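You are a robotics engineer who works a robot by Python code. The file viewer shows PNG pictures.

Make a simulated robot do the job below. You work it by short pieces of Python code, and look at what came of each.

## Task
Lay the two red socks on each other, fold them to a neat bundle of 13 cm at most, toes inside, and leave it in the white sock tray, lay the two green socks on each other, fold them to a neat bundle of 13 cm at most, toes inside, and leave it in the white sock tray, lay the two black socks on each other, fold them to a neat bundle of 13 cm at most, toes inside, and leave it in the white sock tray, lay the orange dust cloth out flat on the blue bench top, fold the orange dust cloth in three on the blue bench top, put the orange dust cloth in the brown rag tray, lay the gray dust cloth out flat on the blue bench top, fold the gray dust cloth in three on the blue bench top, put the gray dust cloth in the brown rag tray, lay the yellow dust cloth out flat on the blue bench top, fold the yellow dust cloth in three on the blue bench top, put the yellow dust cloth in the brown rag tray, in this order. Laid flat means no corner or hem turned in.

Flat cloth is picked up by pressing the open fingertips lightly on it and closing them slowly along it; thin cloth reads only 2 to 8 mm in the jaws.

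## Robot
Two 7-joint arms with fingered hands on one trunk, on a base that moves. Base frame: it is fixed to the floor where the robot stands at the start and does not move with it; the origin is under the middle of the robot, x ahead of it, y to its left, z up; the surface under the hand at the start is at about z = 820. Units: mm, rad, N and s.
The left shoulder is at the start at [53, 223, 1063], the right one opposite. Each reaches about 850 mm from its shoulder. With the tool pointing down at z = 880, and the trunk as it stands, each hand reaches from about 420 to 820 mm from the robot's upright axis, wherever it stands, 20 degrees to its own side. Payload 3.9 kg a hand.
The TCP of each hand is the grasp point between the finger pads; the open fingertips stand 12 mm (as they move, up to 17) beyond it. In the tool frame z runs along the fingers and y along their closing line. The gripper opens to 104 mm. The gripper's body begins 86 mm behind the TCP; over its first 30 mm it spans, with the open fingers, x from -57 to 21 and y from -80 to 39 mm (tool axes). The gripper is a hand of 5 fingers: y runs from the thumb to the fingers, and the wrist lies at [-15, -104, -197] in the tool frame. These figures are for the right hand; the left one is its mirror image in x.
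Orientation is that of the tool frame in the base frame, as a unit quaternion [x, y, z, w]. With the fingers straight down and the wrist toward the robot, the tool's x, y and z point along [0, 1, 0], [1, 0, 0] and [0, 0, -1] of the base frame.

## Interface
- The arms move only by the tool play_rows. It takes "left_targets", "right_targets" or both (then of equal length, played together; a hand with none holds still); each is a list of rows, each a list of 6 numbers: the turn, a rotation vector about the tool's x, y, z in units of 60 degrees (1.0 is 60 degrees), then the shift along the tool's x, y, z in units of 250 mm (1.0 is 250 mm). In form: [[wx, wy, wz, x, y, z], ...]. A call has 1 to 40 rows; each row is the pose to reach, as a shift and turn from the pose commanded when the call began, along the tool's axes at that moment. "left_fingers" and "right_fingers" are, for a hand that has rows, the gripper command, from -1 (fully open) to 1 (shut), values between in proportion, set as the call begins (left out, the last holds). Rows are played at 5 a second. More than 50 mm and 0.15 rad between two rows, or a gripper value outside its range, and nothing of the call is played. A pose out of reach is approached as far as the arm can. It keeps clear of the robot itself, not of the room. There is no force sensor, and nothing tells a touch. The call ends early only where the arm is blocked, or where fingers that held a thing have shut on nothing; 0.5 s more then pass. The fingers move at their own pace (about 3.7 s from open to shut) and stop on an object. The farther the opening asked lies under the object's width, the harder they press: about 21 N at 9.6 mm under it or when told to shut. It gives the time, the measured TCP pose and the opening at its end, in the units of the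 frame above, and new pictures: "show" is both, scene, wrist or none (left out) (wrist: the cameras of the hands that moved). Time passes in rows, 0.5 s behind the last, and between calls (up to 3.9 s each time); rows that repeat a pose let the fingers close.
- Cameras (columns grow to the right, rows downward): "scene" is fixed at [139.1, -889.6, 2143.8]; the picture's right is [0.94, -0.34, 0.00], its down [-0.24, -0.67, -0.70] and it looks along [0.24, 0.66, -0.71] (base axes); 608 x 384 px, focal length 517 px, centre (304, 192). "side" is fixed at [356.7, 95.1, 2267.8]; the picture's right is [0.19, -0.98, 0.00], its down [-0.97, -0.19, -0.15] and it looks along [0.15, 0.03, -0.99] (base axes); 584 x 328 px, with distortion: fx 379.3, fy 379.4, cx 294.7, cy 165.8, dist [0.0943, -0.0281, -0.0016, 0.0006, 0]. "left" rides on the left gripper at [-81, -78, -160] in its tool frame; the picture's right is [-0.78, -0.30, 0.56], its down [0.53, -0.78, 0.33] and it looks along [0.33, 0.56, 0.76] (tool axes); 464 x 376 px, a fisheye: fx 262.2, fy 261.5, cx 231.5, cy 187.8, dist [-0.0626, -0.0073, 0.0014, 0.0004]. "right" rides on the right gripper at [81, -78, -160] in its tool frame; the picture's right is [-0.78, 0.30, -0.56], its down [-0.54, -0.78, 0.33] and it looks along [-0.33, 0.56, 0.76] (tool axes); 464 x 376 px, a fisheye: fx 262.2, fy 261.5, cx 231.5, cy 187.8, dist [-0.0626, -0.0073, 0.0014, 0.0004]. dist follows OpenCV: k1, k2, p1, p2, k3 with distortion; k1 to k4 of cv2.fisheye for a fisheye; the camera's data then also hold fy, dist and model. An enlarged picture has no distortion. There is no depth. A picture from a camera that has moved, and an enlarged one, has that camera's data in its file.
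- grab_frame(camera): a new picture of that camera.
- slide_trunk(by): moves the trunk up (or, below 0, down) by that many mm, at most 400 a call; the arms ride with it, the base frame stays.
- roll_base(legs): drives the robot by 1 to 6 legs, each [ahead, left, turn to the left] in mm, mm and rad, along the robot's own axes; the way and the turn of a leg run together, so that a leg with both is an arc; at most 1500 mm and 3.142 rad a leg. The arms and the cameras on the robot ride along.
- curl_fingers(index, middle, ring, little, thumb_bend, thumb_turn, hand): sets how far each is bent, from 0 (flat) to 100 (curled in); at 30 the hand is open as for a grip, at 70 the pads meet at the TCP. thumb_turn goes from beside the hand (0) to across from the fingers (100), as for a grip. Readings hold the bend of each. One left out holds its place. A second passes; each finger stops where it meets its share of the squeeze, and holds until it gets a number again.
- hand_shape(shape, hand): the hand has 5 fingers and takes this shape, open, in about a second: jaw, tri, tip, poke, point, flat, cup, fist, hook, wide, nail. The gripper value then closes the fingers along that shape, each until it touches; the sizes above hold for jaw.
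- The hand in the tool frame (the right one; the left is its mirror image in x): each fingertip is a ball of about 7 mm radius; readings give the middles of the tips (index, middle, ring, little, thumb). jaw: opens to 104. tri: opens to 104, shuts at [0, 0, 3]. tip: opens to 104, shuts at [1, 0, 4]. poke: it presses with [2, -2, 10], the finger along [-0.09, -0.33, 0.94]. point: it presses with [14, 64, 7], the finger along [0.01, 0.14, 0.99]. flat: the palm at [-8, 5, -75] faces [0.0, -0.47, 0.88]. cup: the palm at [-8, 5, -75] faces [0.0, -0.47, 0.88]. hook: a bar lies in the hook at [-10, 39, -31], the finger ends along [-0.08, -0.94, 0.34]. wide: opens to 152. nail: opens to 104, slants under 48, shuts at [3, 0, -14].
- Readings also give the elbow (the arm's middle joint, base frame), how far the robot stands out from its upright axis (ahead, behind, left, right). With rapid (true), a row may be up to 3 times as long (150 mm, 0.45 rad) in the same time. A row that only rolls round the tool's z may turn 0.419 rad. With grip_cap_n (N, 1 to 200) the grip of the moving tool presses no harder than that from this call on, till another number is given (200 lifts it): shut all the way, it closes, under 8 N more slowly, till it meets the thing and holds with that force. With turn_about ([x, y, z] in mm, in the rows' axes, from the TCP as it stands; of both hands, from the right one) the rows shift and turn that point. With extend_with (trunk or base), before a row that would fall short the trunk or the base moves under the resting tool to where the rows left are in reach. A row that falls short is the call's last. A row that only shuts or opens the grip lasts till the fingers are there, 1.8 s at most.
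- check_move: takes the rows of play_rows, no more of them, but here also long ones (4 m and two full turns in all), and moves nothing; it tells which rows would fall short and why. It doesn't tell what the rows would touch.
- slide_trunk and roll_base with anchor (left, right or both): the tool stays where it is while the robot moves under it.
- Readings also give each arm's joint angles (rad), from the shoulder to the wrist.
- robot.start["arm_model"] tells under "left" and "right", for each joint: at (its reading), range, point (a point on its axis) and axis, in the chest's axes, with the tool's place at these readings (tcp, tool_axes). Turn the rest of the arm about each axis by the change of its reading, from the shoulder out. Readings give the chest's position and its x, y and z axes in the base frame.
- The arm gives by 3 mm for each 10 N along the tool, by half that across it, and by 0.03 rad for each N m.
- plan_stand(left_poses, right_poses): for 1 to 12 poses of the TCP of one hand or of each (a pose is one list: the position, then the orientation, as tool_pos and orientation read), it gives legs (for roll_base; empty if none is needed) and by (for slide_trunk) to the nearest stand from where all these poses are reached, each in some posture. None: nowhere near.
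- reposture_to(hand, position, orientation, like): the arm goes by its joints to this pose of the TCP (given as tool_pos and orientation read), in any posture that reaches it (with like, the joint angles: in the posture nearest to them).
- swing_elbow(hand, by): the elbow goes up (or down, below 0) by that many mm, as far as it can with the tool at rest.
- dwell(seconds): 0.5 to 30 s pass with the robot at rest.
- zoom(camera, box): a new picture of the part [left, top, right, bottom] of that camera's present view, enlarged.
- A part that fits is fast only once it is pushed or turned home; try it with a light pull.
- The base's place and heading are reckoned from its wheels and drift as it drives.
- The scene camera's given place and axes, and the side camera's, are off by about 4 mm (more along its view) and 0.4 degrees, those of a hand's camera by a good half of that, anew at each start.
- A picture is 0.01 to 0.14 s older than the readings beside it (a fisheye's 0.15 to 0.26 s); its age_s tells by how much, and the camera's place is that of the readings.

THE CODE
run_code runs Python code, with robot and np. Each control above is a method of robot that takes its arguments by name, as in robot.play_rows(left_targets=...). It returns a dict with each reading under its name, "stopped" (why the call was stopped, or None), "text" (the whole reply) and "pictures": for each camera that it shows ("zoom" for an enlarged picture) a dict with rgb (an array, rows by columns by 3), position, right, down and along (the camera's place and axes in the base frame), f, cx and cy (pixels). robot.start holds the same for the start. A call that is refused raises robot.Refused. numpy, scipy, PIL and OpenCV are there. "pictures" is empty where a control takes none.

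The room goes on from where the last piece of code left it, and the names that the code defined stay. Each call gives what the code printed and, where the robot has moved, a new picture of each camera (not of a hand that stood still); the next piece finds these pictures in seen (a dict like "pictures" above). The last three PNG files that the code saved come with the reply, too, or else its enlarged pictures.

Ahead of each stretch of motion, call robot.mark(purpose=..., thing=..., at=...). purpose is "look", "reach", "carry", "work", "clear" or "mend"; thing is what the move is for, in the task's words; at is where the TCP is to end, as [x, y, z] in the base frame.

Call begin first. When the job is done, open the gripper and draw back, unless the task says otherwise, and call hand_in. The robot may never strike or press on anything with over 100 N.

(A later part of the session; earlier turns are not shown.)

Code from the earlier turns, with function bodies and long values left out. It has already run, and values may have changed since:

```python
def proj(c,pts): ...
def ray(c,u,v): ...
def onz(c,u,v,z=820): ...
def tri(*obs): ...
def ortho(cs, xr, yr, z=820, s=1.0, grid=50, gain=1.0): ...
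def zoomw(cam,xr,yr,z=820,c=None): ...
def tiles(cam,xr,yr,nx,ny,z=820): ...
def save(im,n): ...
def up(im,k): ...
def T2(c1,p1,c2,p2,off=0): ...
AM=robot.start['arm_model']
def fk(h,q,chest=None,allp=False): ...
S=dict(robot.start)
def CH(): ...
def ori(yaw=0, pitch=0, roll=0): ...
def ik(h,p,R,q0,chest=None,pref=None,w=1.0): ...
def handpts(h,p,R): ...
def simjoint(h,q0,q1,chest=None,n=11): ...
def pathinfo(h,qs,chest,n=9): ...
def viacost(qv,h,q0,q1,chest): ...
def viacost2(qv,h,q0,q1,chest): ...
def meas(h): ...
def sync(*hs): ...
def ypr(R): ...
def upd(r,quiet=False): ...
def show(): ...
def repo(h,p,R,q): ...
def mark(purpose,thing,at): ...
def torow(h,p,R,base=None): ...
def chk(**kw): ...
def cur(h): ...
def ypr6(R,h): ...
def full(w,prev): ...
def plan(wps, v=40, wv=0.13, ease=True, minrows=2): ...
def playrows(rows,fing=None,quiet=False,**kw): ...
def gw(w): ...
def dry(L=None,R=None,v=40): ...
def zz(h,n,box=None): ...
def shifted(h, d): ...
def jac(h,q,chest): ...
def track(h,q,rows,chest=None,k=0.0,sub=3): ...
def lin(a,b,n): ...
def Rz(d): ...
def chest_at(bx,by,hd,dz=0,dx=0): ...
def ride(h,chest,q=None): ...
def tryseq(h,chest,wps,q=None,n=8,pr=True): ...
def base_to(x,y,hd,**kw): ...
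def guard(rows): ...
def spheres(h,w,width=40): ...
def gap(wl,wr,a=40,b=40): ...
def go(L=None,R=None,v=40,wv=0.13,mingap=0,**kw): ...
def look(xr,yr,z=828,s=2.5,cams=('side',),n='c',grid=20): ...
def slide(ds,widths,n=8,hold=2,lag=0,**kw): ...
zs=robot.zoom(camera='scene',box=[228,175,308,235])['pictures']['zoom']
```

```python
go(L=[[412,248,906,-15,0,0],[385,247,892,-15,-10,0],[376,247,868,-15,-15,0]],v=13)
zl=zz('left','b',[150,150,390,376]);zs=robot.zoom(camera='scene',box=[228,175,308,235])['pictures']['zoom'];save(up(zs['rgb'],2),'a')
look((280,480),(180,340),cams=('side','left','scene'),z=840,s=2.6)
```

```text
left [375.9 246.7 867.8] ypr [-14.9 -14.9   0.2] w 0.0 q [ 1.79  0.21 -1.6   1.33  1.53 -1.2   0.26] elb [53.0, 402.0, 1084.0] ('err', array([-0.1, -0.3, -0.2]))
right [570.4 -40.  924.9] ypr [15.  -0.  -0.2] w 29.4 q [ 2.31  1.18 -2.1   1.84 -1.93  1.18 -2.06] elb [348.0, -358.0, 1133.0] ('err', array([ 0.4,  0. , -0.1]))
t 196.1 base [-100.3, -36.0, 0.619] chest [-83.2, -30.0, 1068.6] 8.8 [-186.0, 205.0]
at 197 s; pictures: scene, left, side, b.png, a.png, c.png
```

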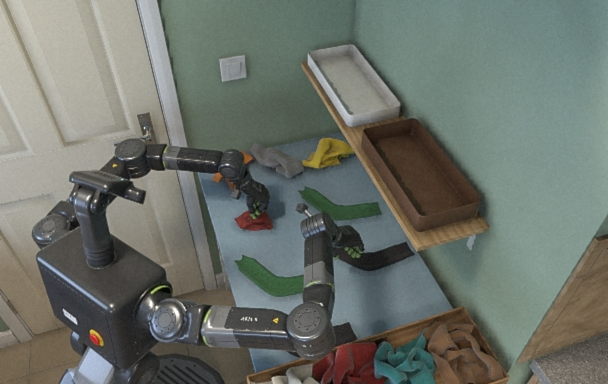

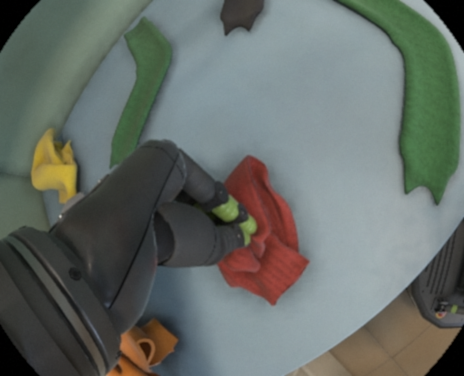

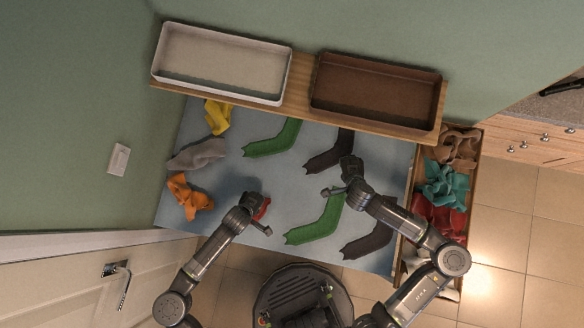

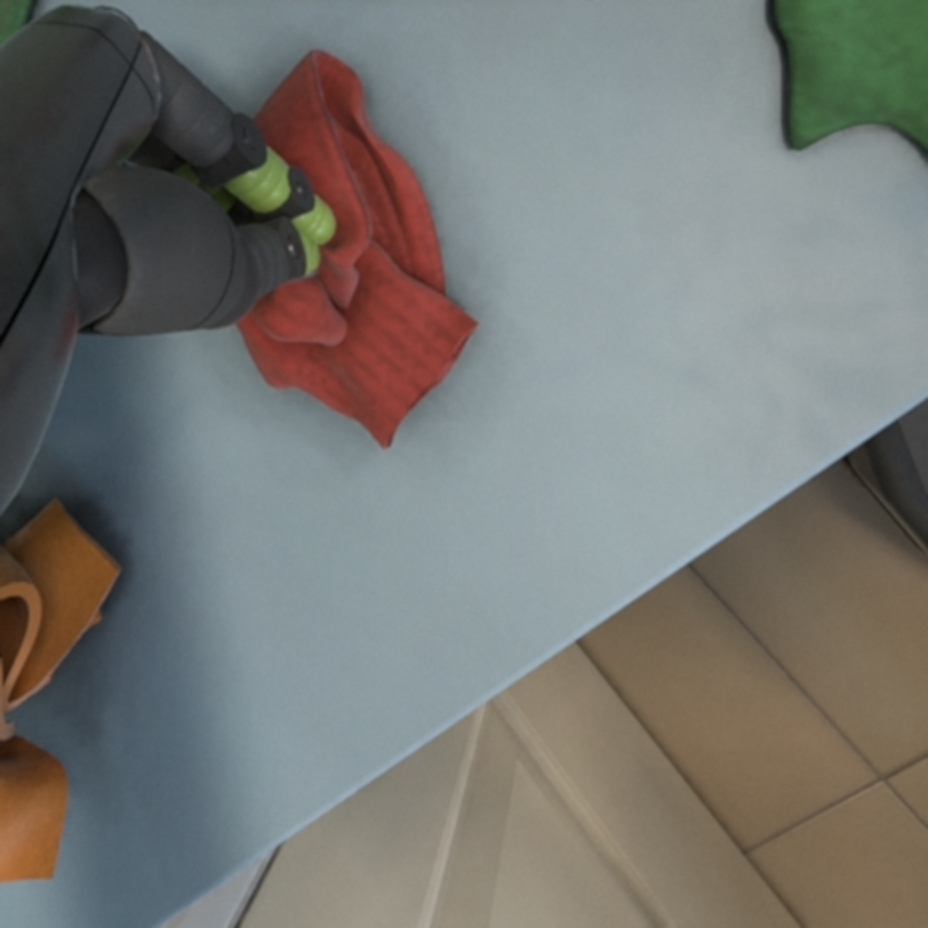

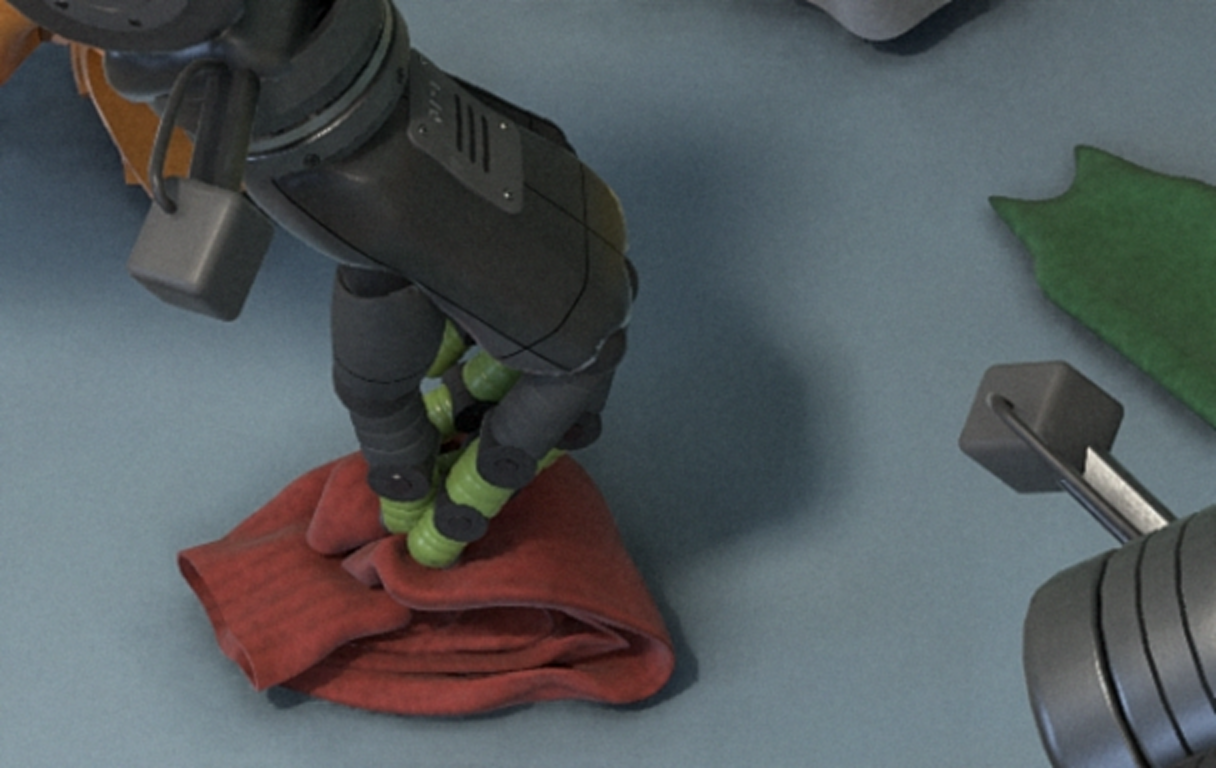

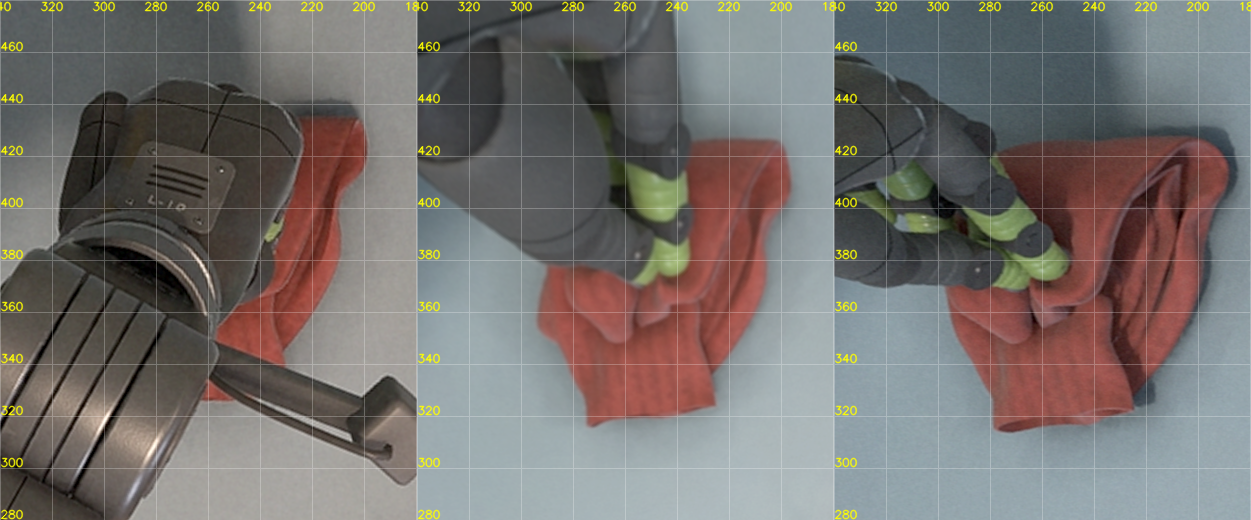

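```python
go(L=[[366,250,864,-30,-8,0],[365,251,850,-30,-3,0]],v=7,quiet=True)
slide({'left':[0,0,0]},{'left':24},n=1,hold=2,quiet=True)
go(L=[[366,251,885,-28,0,0],[385,290,910,-15,0,0]],v=[14,22])
zl=zz('left','b',[200,150,400,350]);zs=robot.zoom(camera='scene',box=[228,185,298,235])['pictures']['zoom'];save(up(zs['rgb'],2),'a')
look((280,480),(180,340),cams=('side','left','scene'),z=840,s=2.6)
```

```text
left [385.  290.8 910.4] ypr [-15.1   0.2   0. ] w 24.4 q [ 1.78  0.4  -1.52  1.47  1.49 -1.01  0.22] elb [4.0, 444.0, 1083.0] ('err', array([0. , 0.8, 0.4]))
right [570.3 -39.9 925. ] ypr [15.  -0.  -0.2] w 29.4 q [ 2.31  1.18 -2.1   1.84 -1.92  1.18 -2.06] elb [348.0, -358.0, 1132.0] ('err', array([0.3, 0.1, 0. ]))
t 201.9 base [-100.3, -36.0, 0.619] chest [-83.3, -29.4, 1067.8] 8.8 [-186.0, 205.0]
at 202 s; pictures: scene, left, side, b.png, a.png, c.png
```

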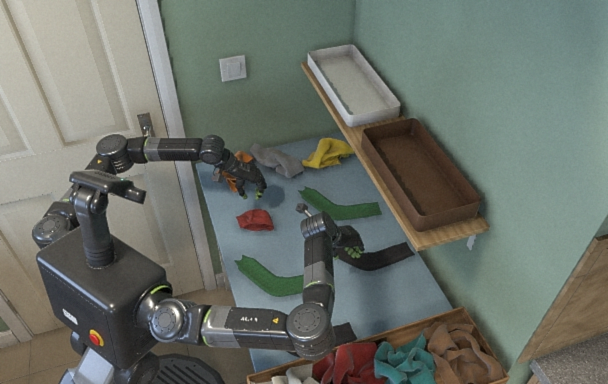

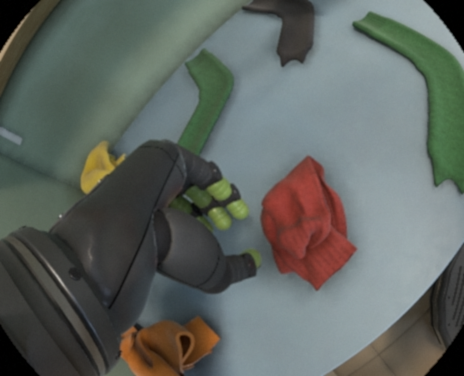

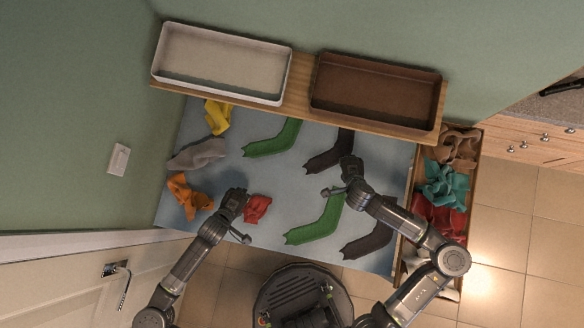

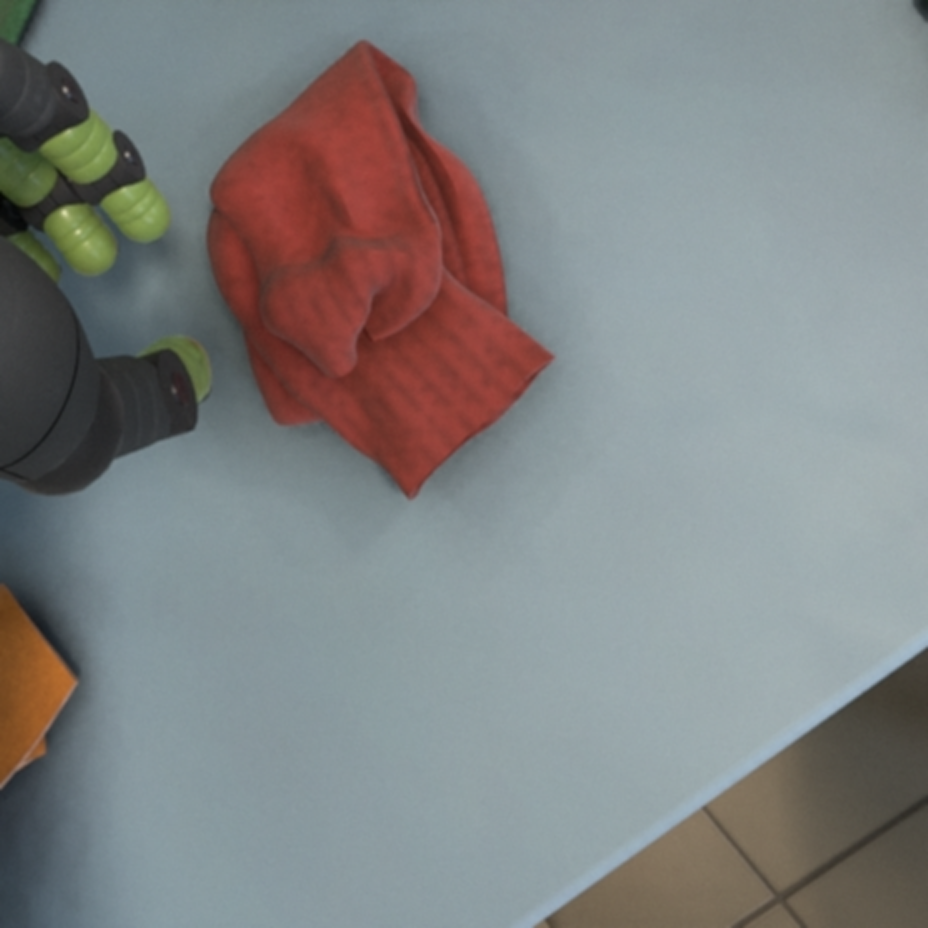

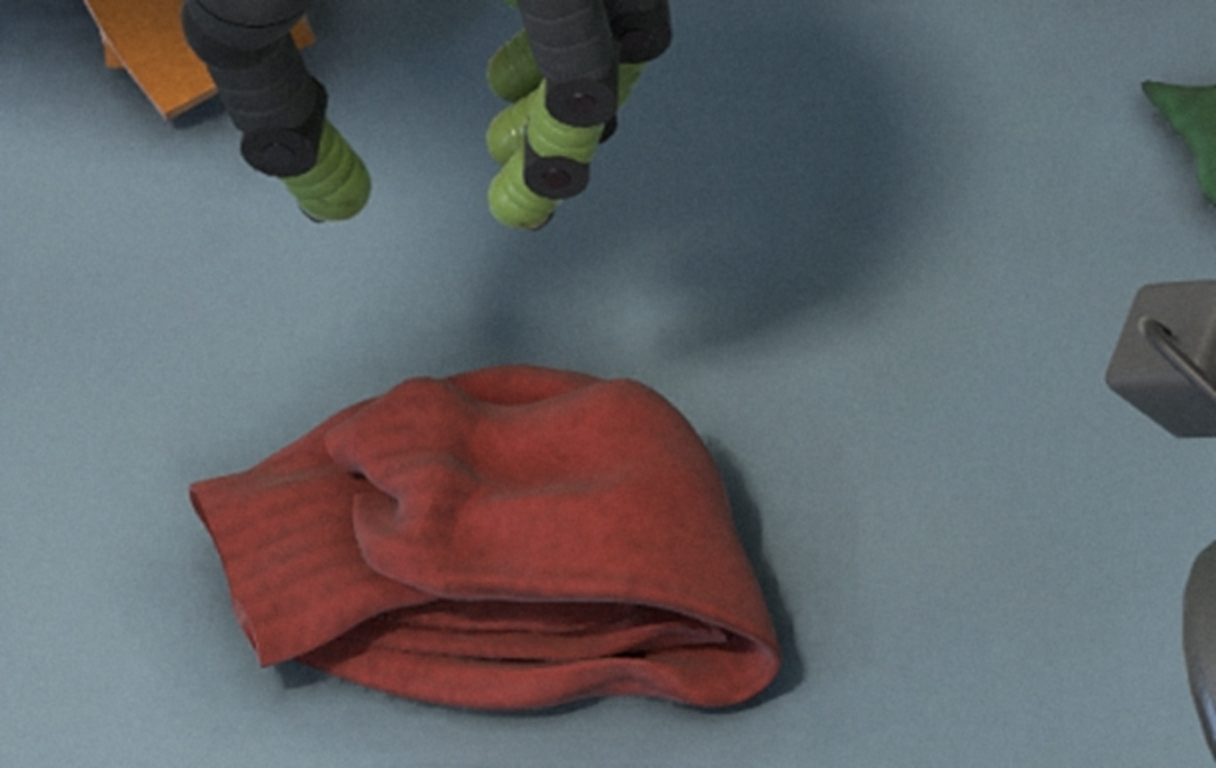

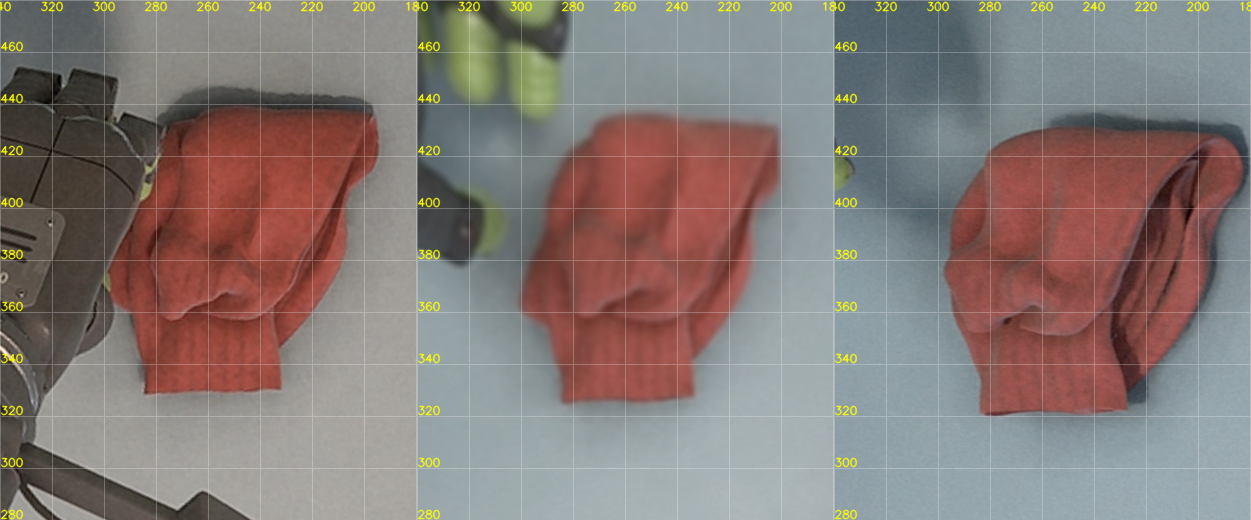

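```python
def tips_pose(F,Tm,yaw):
    # TCP pose from the centres of the finger tips F and the thumb tip Tm
    F=np.array(F,float);Tm=np.array(Tm,float);d=F-Tm; pitch=np.degrees(np.arctan2(d[2],np.hypot(d[0],d[1])))
    R=ori(yaw,pitch,0); return np.r_[(F+Tm)/2-3.5*R[:,2],yaw,pitch,0], np.linalg.norm(d)-14
def scoop_rows(F,yaw,d0,zt0,d1,zt1,n,lag=2,hold=3):
    u=np.array([np.cos(np.radians(yaw)),np.sin(np.radians(yaw)),0]); rows=[]
    for s in [0]*lag+list(np.linspace(0,1,n+1)[1:])+[1]*hold:
        Tm=np.array(F,float)-u*(d0+(d1-d0)*s); Tm[2]=zt0+(zt1-zt0)*s; rows.append(tips_pose(F,Tm,yaw)[0])
    return np.array(rows)
F=[377,250,841]; rows=scoop_rows(F,-15,66,827.5,20,831,8); w0=rows[0]; print(w0.round(1),rows[-1].round(1))
mark('reach','red socks',w0[:3])
go(L=[[w0[0],w0[1]+4,885,-15,10,0],list(w0)],wl=53,v=[22,12])
zz('left','a',[150,150,390,376])
playrows({'left':rows},{'left':1})
zz('left','b',[150,150,390,376]);zs=robot.zoom(camera='scene',box=[218,180,298,235])['pictures']['zoom'];save(up(zs['rgb'],2),'c')
```

```text
[344.4 258.7 837.7 -15.   11.6   0. ] [365.8 253.  839.1 -15.   26.6   0. ]
left [343.9 259.1 839.4] ypr [-14.9  11.8   0.1] w 52.5 q [ 1.6   0.58 -1.57  1.83  1.04 -0.75  0.56] elb [-48.0, 472.0, 1027.0] ('err', array([-0.5,  0.4,  1.7]))
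right [570.1 -40.1 925.2] ypr [15.   0.1 -0.2] w 29.4 q [ 2.31  1.18 -2.1   1.84 -1.92  1.18 -2.06] elb [348.0, -358.0, 1132.0] ('err', array([ 0.1, -0.1,  0.2]))
t 203.9 base [-100.3, -36.0, 0.619] chest [-83.9, -29.5, 1067.7] 8.8 [-186.0, 205.0]
left [365.  252.8 841.1] ypr [-15.2  26.4   0.2] w 0.0 q [ 1.42  0.62 -1.48  1.86  0.7  -0.56  0.69] elb [-67.0, 471.0, 982.0] ('err', array([-0.8, -0.2,  2. ]))
right [570.3 -40.2 925.1] ypr [15.  -0.  -0.2] w 29.4 q [ 2.31  1.18 -2.1   1.84 -1.92  1.18 -2.06] elb [348.0, -358.0, 1132.0] ('err', array([ 0.3, -0.2,  0.1]))
t 208.9 base [-100.3, -36.0, 0.619] chest [-84.2, -29.6, 1067.9] 8.8 [-186.0, 205.0]
at 210 s; pictures: scene, left, side, a.png, b.png, c.png
```

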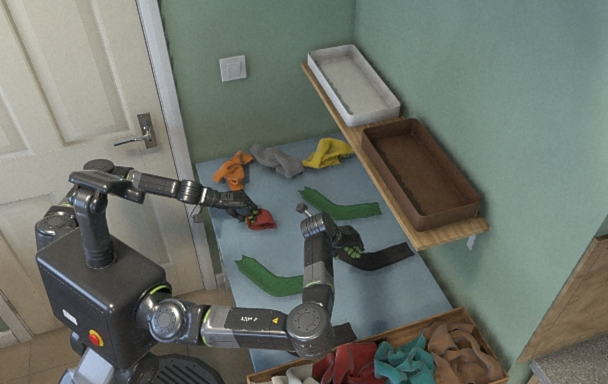

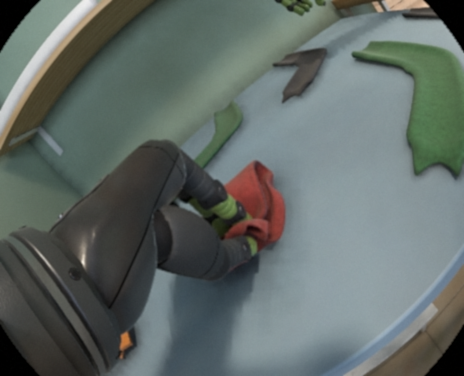

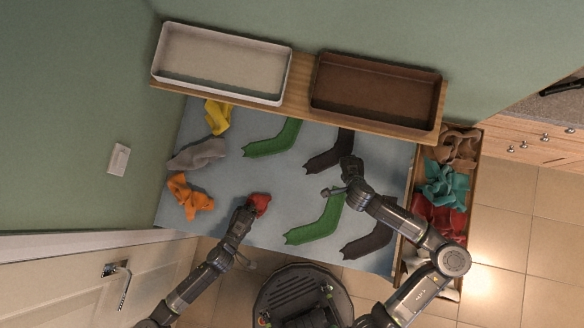

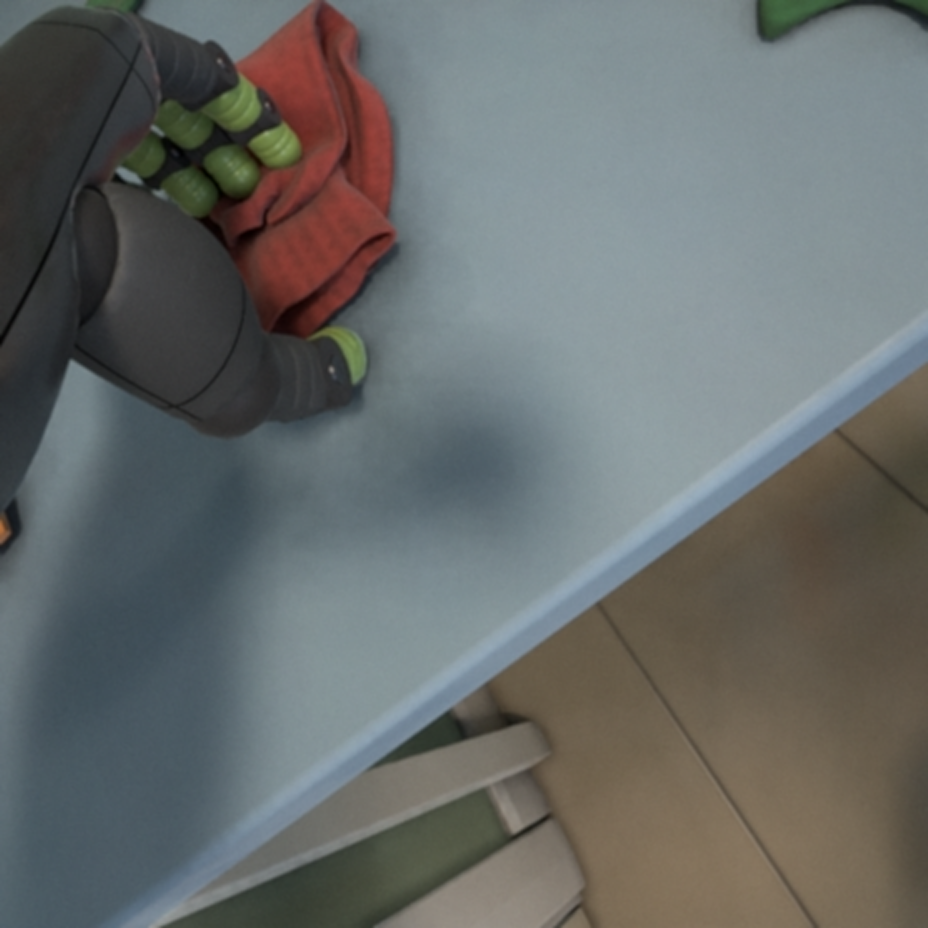

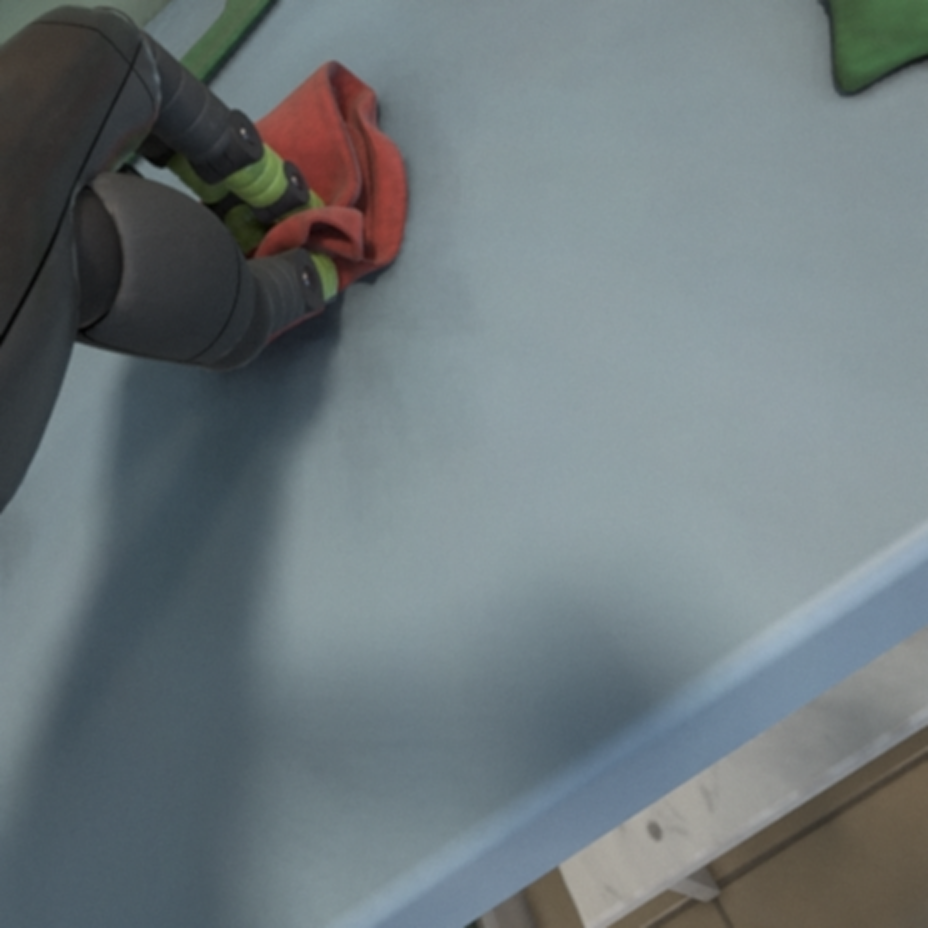

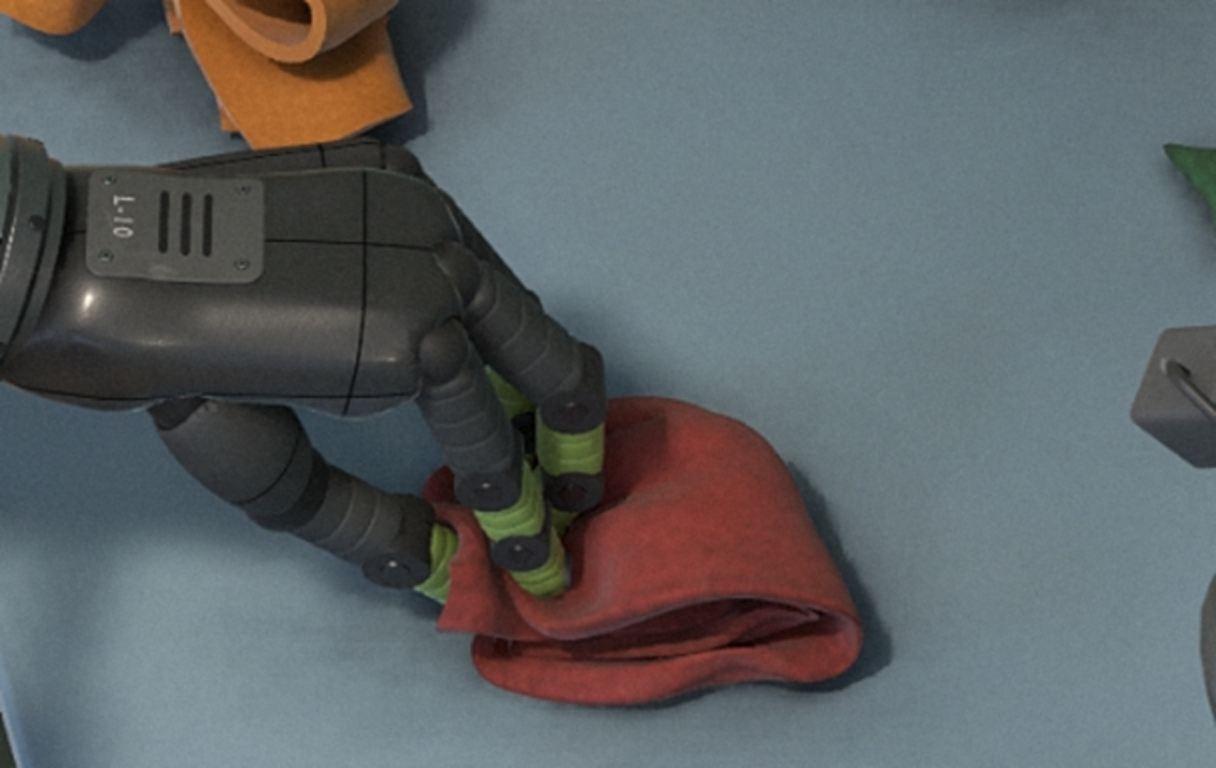

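```python
import inspect
show()
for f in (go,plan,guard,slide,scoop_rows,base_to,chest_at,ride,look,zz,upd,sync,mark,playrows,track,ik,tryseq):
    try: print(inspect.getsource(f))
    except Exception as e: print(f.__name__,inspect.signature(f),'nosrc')
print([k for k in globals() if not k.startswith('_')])
```

```text
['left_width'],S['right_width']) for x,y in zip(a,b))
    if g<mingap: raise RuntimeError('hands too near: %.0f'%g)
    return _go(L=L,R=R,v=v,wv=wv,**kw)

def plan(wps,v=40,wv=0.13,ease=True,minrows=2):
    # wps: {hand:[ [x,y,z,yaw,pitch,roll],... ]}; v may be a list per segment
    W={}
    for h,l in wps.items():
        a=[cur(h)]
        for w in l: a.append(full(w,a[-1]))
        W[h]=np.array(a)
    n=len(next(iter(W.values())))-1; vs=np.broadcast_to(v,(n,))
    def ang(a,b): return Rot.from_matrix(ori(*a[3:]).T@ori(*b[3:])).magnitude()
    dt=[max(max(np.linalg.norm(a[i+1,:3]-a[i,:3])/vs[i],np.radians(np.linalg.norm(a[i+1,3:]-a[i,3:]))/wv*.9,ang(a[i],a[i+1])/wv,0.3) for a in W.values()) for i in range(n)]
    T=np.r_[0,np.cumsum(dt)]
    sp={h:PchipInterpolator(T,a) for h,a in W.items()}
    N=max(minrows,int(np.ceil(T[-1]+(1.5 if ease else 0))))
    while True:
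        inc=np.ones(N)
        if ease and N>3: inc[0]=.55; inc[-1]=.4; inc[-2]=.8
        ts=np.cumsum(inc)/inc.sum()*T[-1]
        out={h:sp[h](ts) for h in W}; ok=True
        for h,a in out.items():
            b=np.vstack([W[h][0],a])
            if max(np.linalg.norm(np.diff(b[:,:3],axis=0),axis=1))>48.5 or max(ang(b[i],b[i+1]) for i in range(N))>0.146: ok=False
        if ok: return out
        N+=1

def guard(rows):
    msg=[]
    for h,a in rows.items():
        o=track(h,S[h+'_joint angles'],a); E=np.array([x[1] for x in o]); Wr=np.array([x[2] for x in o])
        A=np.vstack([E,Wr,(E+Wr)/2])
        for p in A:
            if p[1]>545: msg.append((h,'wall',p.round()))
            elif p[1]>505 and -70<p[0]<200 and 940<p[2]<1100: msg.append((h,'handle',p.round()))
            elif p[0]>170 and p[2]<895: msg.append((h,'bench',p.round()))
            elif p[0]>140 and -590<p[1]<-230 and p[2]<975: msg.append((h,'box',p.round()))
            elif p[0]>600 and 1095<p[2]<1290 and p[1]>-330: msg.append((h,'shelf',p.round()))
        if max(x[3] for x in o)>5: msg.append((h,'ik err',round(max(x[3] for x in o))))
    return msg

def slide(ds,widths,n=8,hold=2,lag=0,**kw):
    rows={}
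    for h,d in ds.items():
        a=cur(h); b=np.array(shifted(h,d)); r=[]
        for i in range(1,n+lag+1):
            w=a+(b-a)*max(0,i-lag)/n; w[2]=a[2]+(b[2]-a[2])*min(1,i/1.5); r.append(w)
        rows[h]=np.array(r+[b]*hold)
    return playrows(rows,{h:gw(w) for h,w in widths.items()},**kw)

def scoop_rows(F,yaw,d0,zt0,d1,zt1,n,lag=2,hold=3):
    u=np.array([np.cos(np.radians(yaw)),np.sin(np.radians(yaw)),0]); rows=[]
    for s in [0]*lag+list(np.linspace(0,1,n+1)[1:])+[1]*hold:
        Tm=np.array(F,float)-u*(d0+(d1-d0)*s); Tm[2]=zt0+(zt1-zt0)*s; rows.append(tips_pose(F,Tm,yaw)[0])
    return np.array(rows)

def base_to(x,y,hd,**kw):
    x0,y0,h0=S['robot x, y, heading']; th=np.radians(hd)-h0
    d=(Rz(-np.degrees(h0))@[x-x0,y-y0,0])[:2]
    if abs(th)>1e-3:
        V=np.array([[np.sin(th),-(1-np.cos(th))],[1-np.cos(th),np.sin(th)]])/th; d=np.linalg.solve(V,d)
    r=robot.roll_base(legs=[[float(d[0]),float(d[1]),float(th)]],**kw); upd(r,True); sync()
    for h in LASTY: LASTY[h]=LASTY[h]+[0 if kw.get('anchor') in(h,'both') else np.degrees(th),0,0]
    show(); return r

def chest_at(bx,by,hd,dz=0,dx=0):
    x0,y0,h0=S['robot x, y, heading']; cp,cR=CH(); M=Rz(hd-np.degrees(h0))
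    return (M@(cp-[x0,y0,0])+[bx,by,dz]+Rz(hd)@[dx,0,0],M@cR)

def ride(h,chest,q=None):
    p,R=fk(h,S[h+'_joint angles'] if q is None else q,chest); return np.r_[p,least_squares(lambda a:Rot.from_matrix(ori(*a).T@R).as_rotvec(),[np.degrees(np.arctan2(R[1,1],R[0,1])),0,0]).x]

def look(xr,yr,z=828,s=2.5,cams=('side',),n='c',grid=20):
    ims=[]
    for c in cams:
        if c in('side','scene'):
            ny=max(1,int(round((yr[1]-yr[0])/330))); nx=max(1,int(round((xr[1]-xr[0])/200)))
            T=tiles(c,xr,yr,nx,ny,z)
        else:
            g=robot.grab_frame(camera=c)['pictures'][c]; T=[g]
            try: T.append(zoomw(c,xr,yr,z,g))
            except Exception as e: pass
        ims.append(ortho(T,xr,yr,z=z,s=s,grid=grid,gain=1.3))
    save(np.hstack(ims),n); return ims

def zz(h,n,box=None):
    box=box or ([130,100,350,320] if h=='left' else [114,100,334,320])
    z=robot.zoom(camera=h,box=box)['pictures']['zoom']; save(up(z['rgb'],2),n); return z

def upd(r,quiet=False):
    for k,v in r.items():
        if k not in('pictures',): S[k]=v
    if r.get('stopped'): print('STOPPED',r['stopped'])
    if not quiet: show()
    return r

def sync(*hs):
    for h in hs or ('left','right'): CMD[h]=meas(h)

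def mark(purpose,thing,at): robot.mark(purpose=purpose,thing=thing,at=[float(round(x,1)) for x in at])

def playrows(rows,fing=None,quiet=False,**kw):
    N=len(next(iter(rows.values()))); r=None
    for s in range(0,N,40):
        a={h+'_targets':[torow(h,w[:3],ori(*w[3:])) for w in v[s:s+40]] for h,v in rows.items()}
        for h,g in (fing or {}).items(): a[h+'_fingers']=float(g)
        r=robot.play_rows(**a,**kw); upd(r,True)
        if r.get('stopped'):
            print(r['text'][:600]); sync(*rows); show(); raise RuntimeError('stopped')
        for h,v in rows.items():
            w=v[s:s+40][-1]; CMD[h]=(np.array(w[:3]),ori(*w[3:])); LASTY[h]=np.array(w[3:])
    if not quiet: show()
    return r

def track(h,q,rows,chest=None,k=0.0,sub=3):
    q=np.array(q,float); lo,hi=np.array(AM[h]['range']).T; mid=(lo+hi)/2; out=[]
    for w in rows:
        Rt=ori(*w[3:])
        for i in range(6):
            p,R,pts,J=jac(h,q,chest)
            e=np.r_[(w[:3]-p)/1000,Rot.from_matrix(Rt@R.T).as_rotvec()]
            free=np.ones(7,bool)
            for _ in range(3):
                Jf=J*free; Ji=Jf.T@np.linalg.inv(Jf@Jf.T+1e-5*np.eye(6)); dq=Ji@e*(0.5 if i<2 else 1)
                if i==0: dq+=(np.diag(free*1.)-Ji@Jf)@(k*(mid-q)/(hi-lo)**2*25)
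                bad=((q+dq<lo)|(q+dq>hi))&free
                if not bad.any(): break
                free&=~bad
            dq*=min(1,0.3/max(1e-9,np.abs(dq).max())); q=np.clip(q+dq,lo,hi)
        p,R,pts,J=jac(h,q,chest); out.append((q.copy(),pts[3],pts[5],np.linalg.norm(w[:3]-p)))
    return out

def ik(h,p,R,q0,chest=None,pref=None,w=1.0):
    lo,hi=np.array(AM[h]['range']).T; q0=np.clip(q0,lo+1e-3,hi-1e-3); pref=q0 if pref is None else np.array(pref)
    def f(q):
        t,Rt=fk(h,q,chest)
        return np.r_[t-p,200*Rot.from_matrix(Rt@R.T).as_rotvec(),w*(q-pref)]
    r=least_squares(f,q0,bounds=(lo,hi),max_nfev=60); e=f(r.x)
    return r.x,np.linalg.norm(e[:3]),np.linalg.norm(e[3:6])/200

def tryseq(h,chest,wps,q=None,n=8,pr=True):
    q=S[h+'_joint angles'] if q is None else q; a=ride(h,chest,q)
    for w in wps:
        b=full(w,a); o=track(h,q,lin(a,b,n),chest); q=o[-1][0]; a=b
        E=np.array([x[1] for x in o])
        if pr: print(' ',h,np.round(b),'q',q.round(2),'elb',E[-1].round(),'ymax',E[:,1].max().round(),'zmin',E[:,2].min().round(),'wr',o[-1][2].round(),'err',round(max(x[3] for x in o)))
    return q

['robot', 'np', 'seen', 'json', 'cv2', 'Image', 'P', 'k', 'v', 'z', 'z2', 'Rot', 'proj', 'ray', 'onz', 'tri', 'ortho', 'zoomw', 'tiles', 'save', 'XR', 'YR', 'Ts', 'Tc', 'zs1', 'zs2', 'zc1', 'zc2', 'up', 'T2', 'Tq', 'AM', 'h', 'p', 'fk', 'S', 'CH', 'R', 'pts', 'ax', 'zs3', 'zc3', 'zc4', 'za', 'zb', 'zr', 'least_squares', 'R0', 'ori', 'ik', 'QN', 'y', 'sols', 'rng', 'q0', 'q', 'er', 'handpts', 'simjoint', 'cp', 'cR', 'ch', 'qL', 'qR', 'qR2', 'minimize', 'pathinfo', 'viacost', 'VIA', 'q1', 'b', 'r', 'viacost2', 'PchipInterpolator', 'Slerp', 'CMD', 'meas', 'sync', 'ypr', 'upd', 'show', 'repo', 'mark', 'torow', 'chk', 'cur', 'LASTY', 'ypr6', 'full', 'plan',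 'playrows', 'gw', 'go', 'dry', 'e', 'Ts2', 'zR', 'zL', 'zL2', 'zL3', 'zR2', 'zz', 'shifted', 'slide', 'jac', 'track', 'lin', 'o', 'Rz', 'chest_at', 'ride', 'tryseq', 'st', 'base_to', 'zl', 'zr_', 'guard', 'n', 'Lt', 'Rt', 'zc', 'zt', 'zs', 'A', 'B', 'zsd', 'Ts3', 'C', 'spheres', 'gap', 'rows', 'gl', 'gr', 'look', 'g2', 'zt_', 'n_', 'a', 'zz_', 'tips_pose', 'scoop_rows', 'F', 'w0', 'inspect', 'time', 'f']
at 210 s; pictures: none, as the robot has not moved
```

```python
print(cur('left'))
mark('carry','red socks',[740,500,1240])
c=cur('left')
go(L=[[c[0]+6,c[1]-2,c[2]+30],[c[0]+20,c[1]-5,c[2]+95]],v=[12,20])
zz('left','a',[80,60,380,360])
z=zoomw('scene',(320,500),(160,340),880); save(up(z['rgb'],2),'b')
z=zoomw('side',(320,500),(160,340),880); save(up(z['rgb'],2),'c')
```

```text
[365.82882867 252.99330634 839.13049517 -15.          26.56505118
   0.        ]
left [385.2 248.6 934.1] ypr [-15.1  26.3   0.1] w 0.0 q [ 1.65  0.57 -1.47  1.82  0.97 -0.65  0.63] elb [-44.0, 471.0, 1043.0] ('err', array([-0.6,  0.6, -0. ]))
right [570.3 -39.9 924.8] ypr [15.  -0.  -0.2] w 29.4 q [ 2.31  1.18 -2.1   1.84 -1.92  1.18 -2.06] elb [348.0, -358.0, 1133.0] ('err', array([ 0.3,  0.1, -0.2]))
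t 212.1 base [-100.3, -36.0, 0.619] chest [-83.8, -29.5, 1068.2] 8.8 [-186.0, 205.0]
at 214 s; pictures: scene, left, side, a.png, b.png, c.png
```

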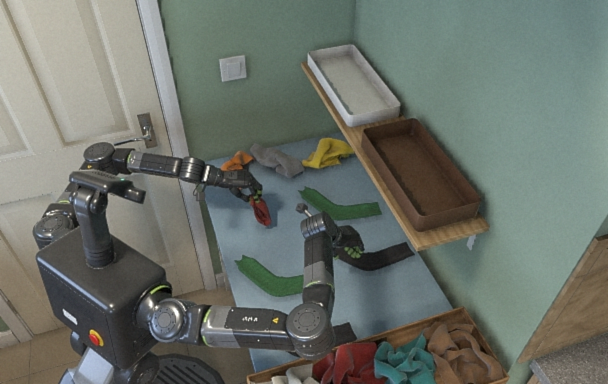

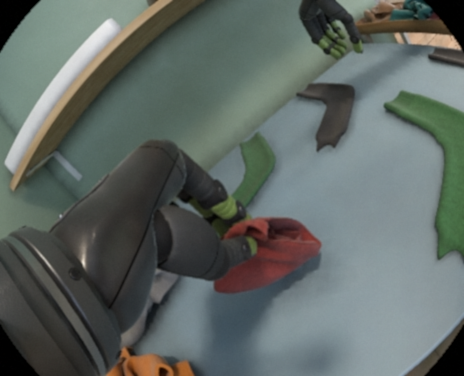

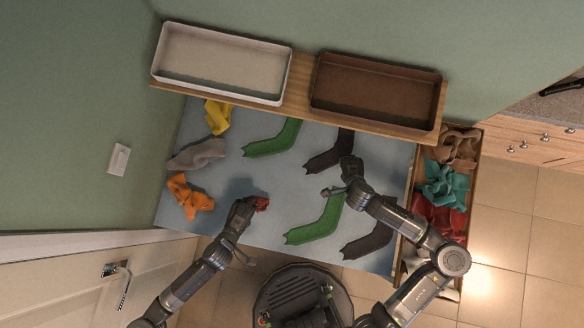

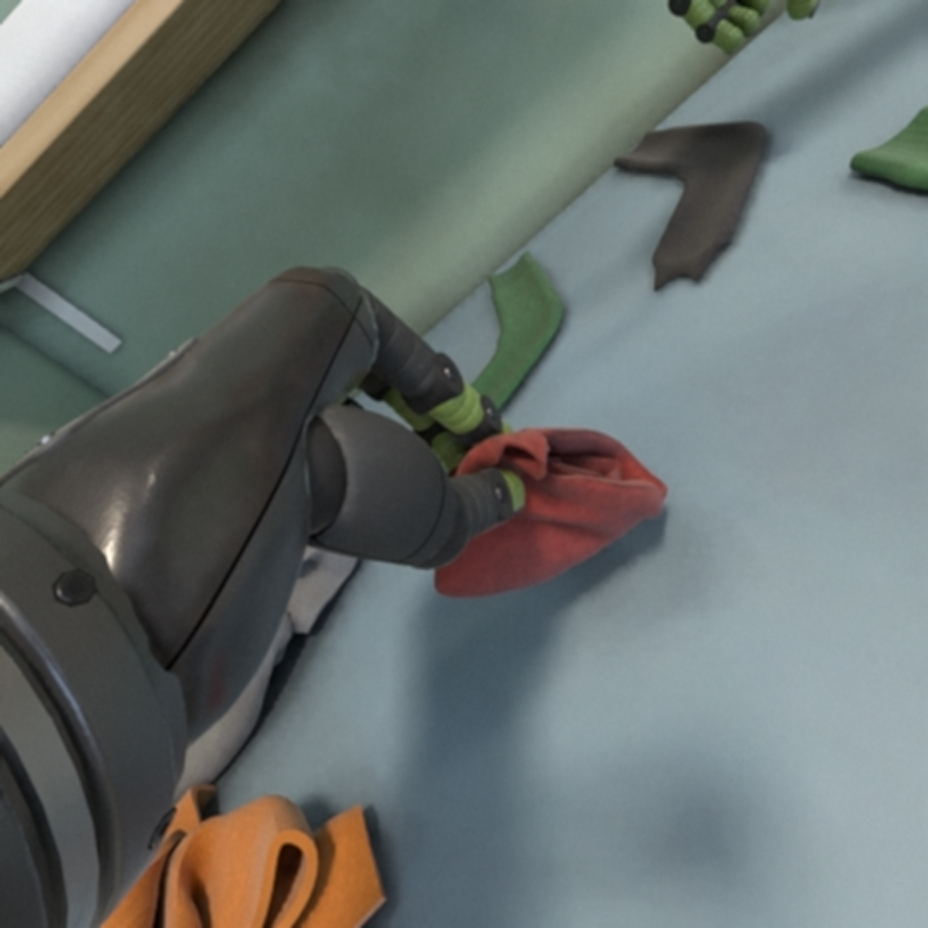

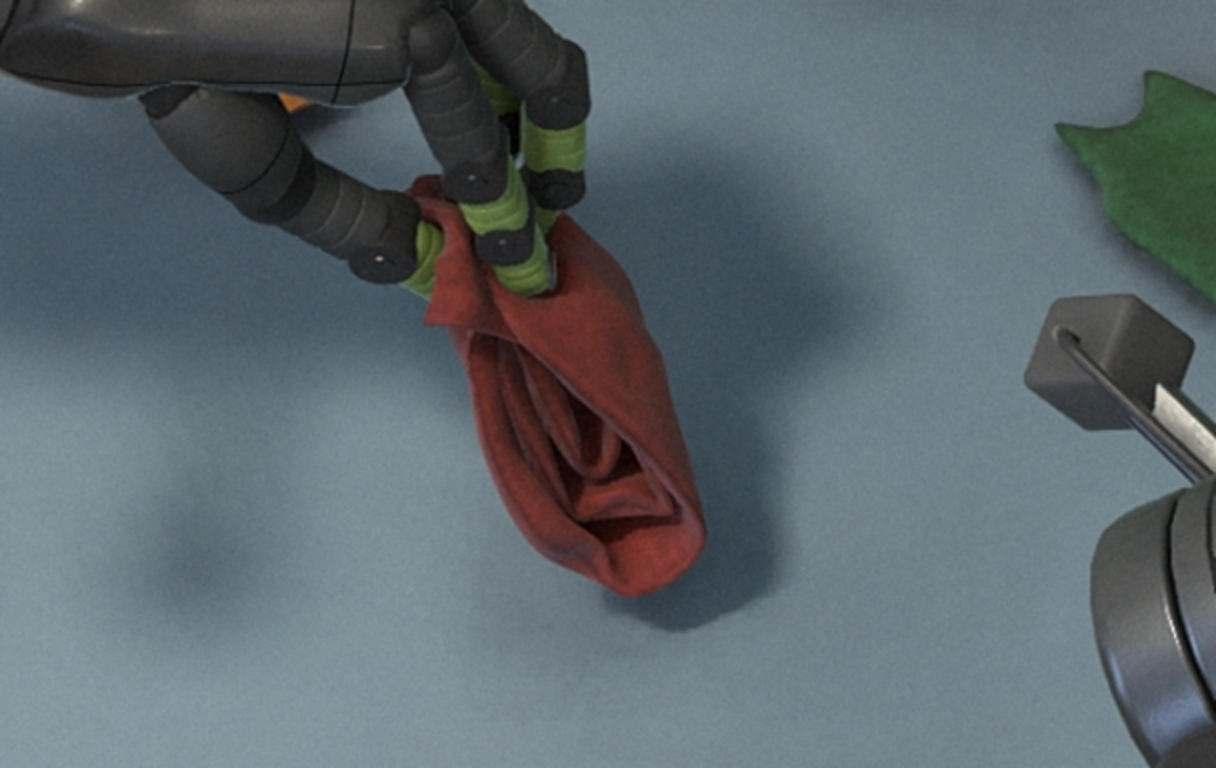

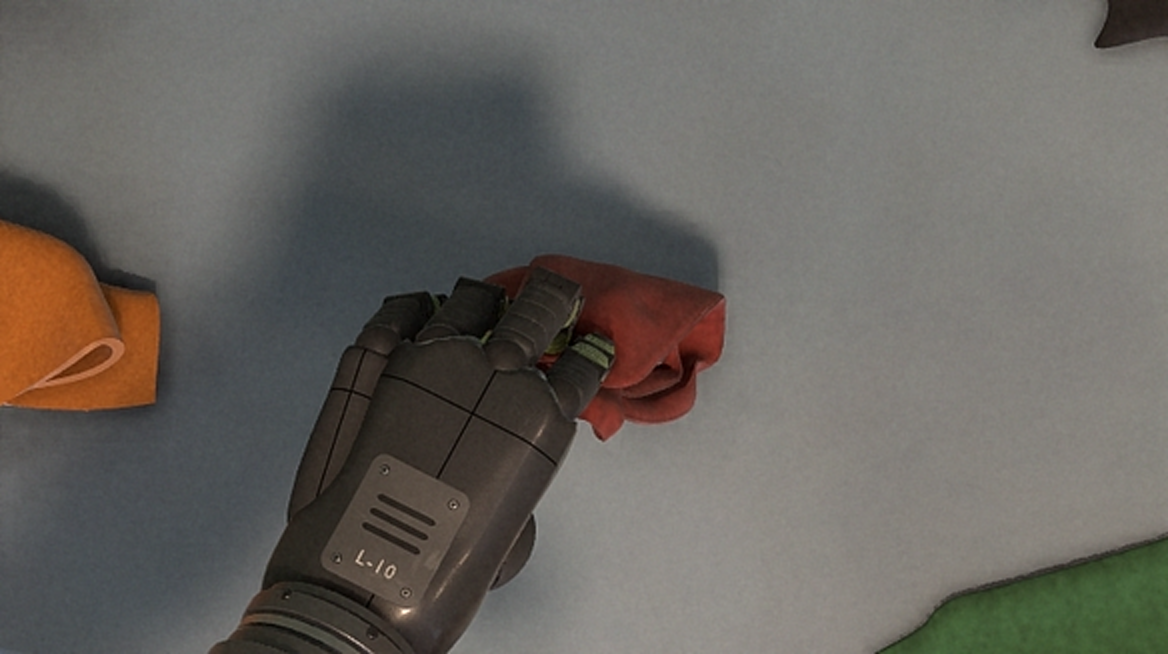

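```python
r=robot.slide_trunk(by=200); upd(r,True); sync(); show(); print(r['text'][:1500])
print(AM['left']['range'],AM['right']['range'])
for h in ('left','right'):
    p,R,pts,J=jac(h,S[h+'_joint angles'],None); print(h,np.round(pts))
```

```text
left [ 385.6  248.2 1133.6] ypr [-15.2  26.6   0. ] w 0.0 q [ 1.2   0.44 -1.08  1.64  1.02 -0.81  0.23] elb [-56.0, 417.0, 1171.0] ('err', array([0., 0., 0.]))
right [ 570.5  -40.5 1124.5] ypr [15.  -0.2 -0.1] w 29.4 q [ 1.61  1.11 -1.46  1.67 -2.06  1.32 -2.2 ] elb [338.0, -350.0, 1280.0] ('err', array([0., 0., 0.]))
t 220.8 base [-100.3, -36.0, 0.619] chest [-118.8, -55.0, 1270.9] 0.1 [-386.0, 5.0]
t: 220.8
left_tool_pos: [385.6, 248.2, 1133.6]
left_orientation: [0.773, 0.591, 0.14, 0.183]
left_width: 0.0
left_shape: jaw
left_bend: [64.0, 69.0, 72.0, 72.0, 69.0, 100.0]
left_fingertips: [[-6.0, 7.9, 5.8], [10.4, 9.0, 3.6], [27.5, 0.5, -0.3], [42.7, 2.3, -11.4], [0.3, -9.6, 3.0]]
left_joint angles: [1.203, 0.442, -1.077, 1.644, 1.021, -0.813, 0.234]
left_elbow: [-56.0, 417.0, 1171.0]
right_tool_pos: [570.5, -40.5, 1124.5]
right_orientation: [0.609, 0.793, -0.002, 0.0]
right_width: 29.4
right_shape: jaw
right_bend: [58.0, 59.0, 58.0, 59.0, 59.0, 100.0]
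right_fingertips: [[5.4, 21.7, 3.3], [-11.6, 21.7, 4.3], [-27.0, 22.7, 0.9], [-41.8, 24.1, -12.4], [0.7, -23.1, 2.7]]
right_joint angles: [1.611, 1.107, -1.461, 1.667, -2.056, 1.323, -2.196]
right_elbow: [338.0, -350.0, 1280.0]
trunk travel left (down, up): [-386.0, 5.0]
robot x, y, heading: [-100.3, -36.0, 0.619]
stands out: [600.0, 300.0, 420.0, 580.0]
chest position: [-118.8, -55.0, 1270.9]
chest axes: [[0.8151, 0.5793, -0.0022], [-0.5793, 0.8151, 0.0014], [0.0026, 0.0001, 1.0]]
[[-1.15192, 2.96706], [-0.40143, 2.56563], [-2.56563, 2.56563], [0.03491, 2.51327], [-2.86234, 2.86234], [-2.00713, 2.00713], [-3.00197, 3.00197]] [[-1.15192, 2.96706], [-0.40143, 2.56563], [-2.56563, 2.56563], [0.03491, 2.51327], [-2.86234, 2.86234], [-2.00713, 2.00713], [-3.00197, 3.00197]]
left [[-175.   91. 1272.]
 [-215.  148. 1272.]
 [-172.  230. 1240.]
 [ -53.  416. 1172.]
 [  39.  392. 1197.]
 [ 215.  309. 1264.]
 [ 262.  296. 1240.]]
right [[   3. -159. 1271.]
 [  43. -216. 1271.]
 [ 130. -262. 1272.]
 [ 342. -352. 1278.]
 [ 397. -271. 1293.]
 [ 474.  -83. 1322.]
 [ 506.  -75. 1278.]]
at 221 s; pictures: scene, right, left, side
```

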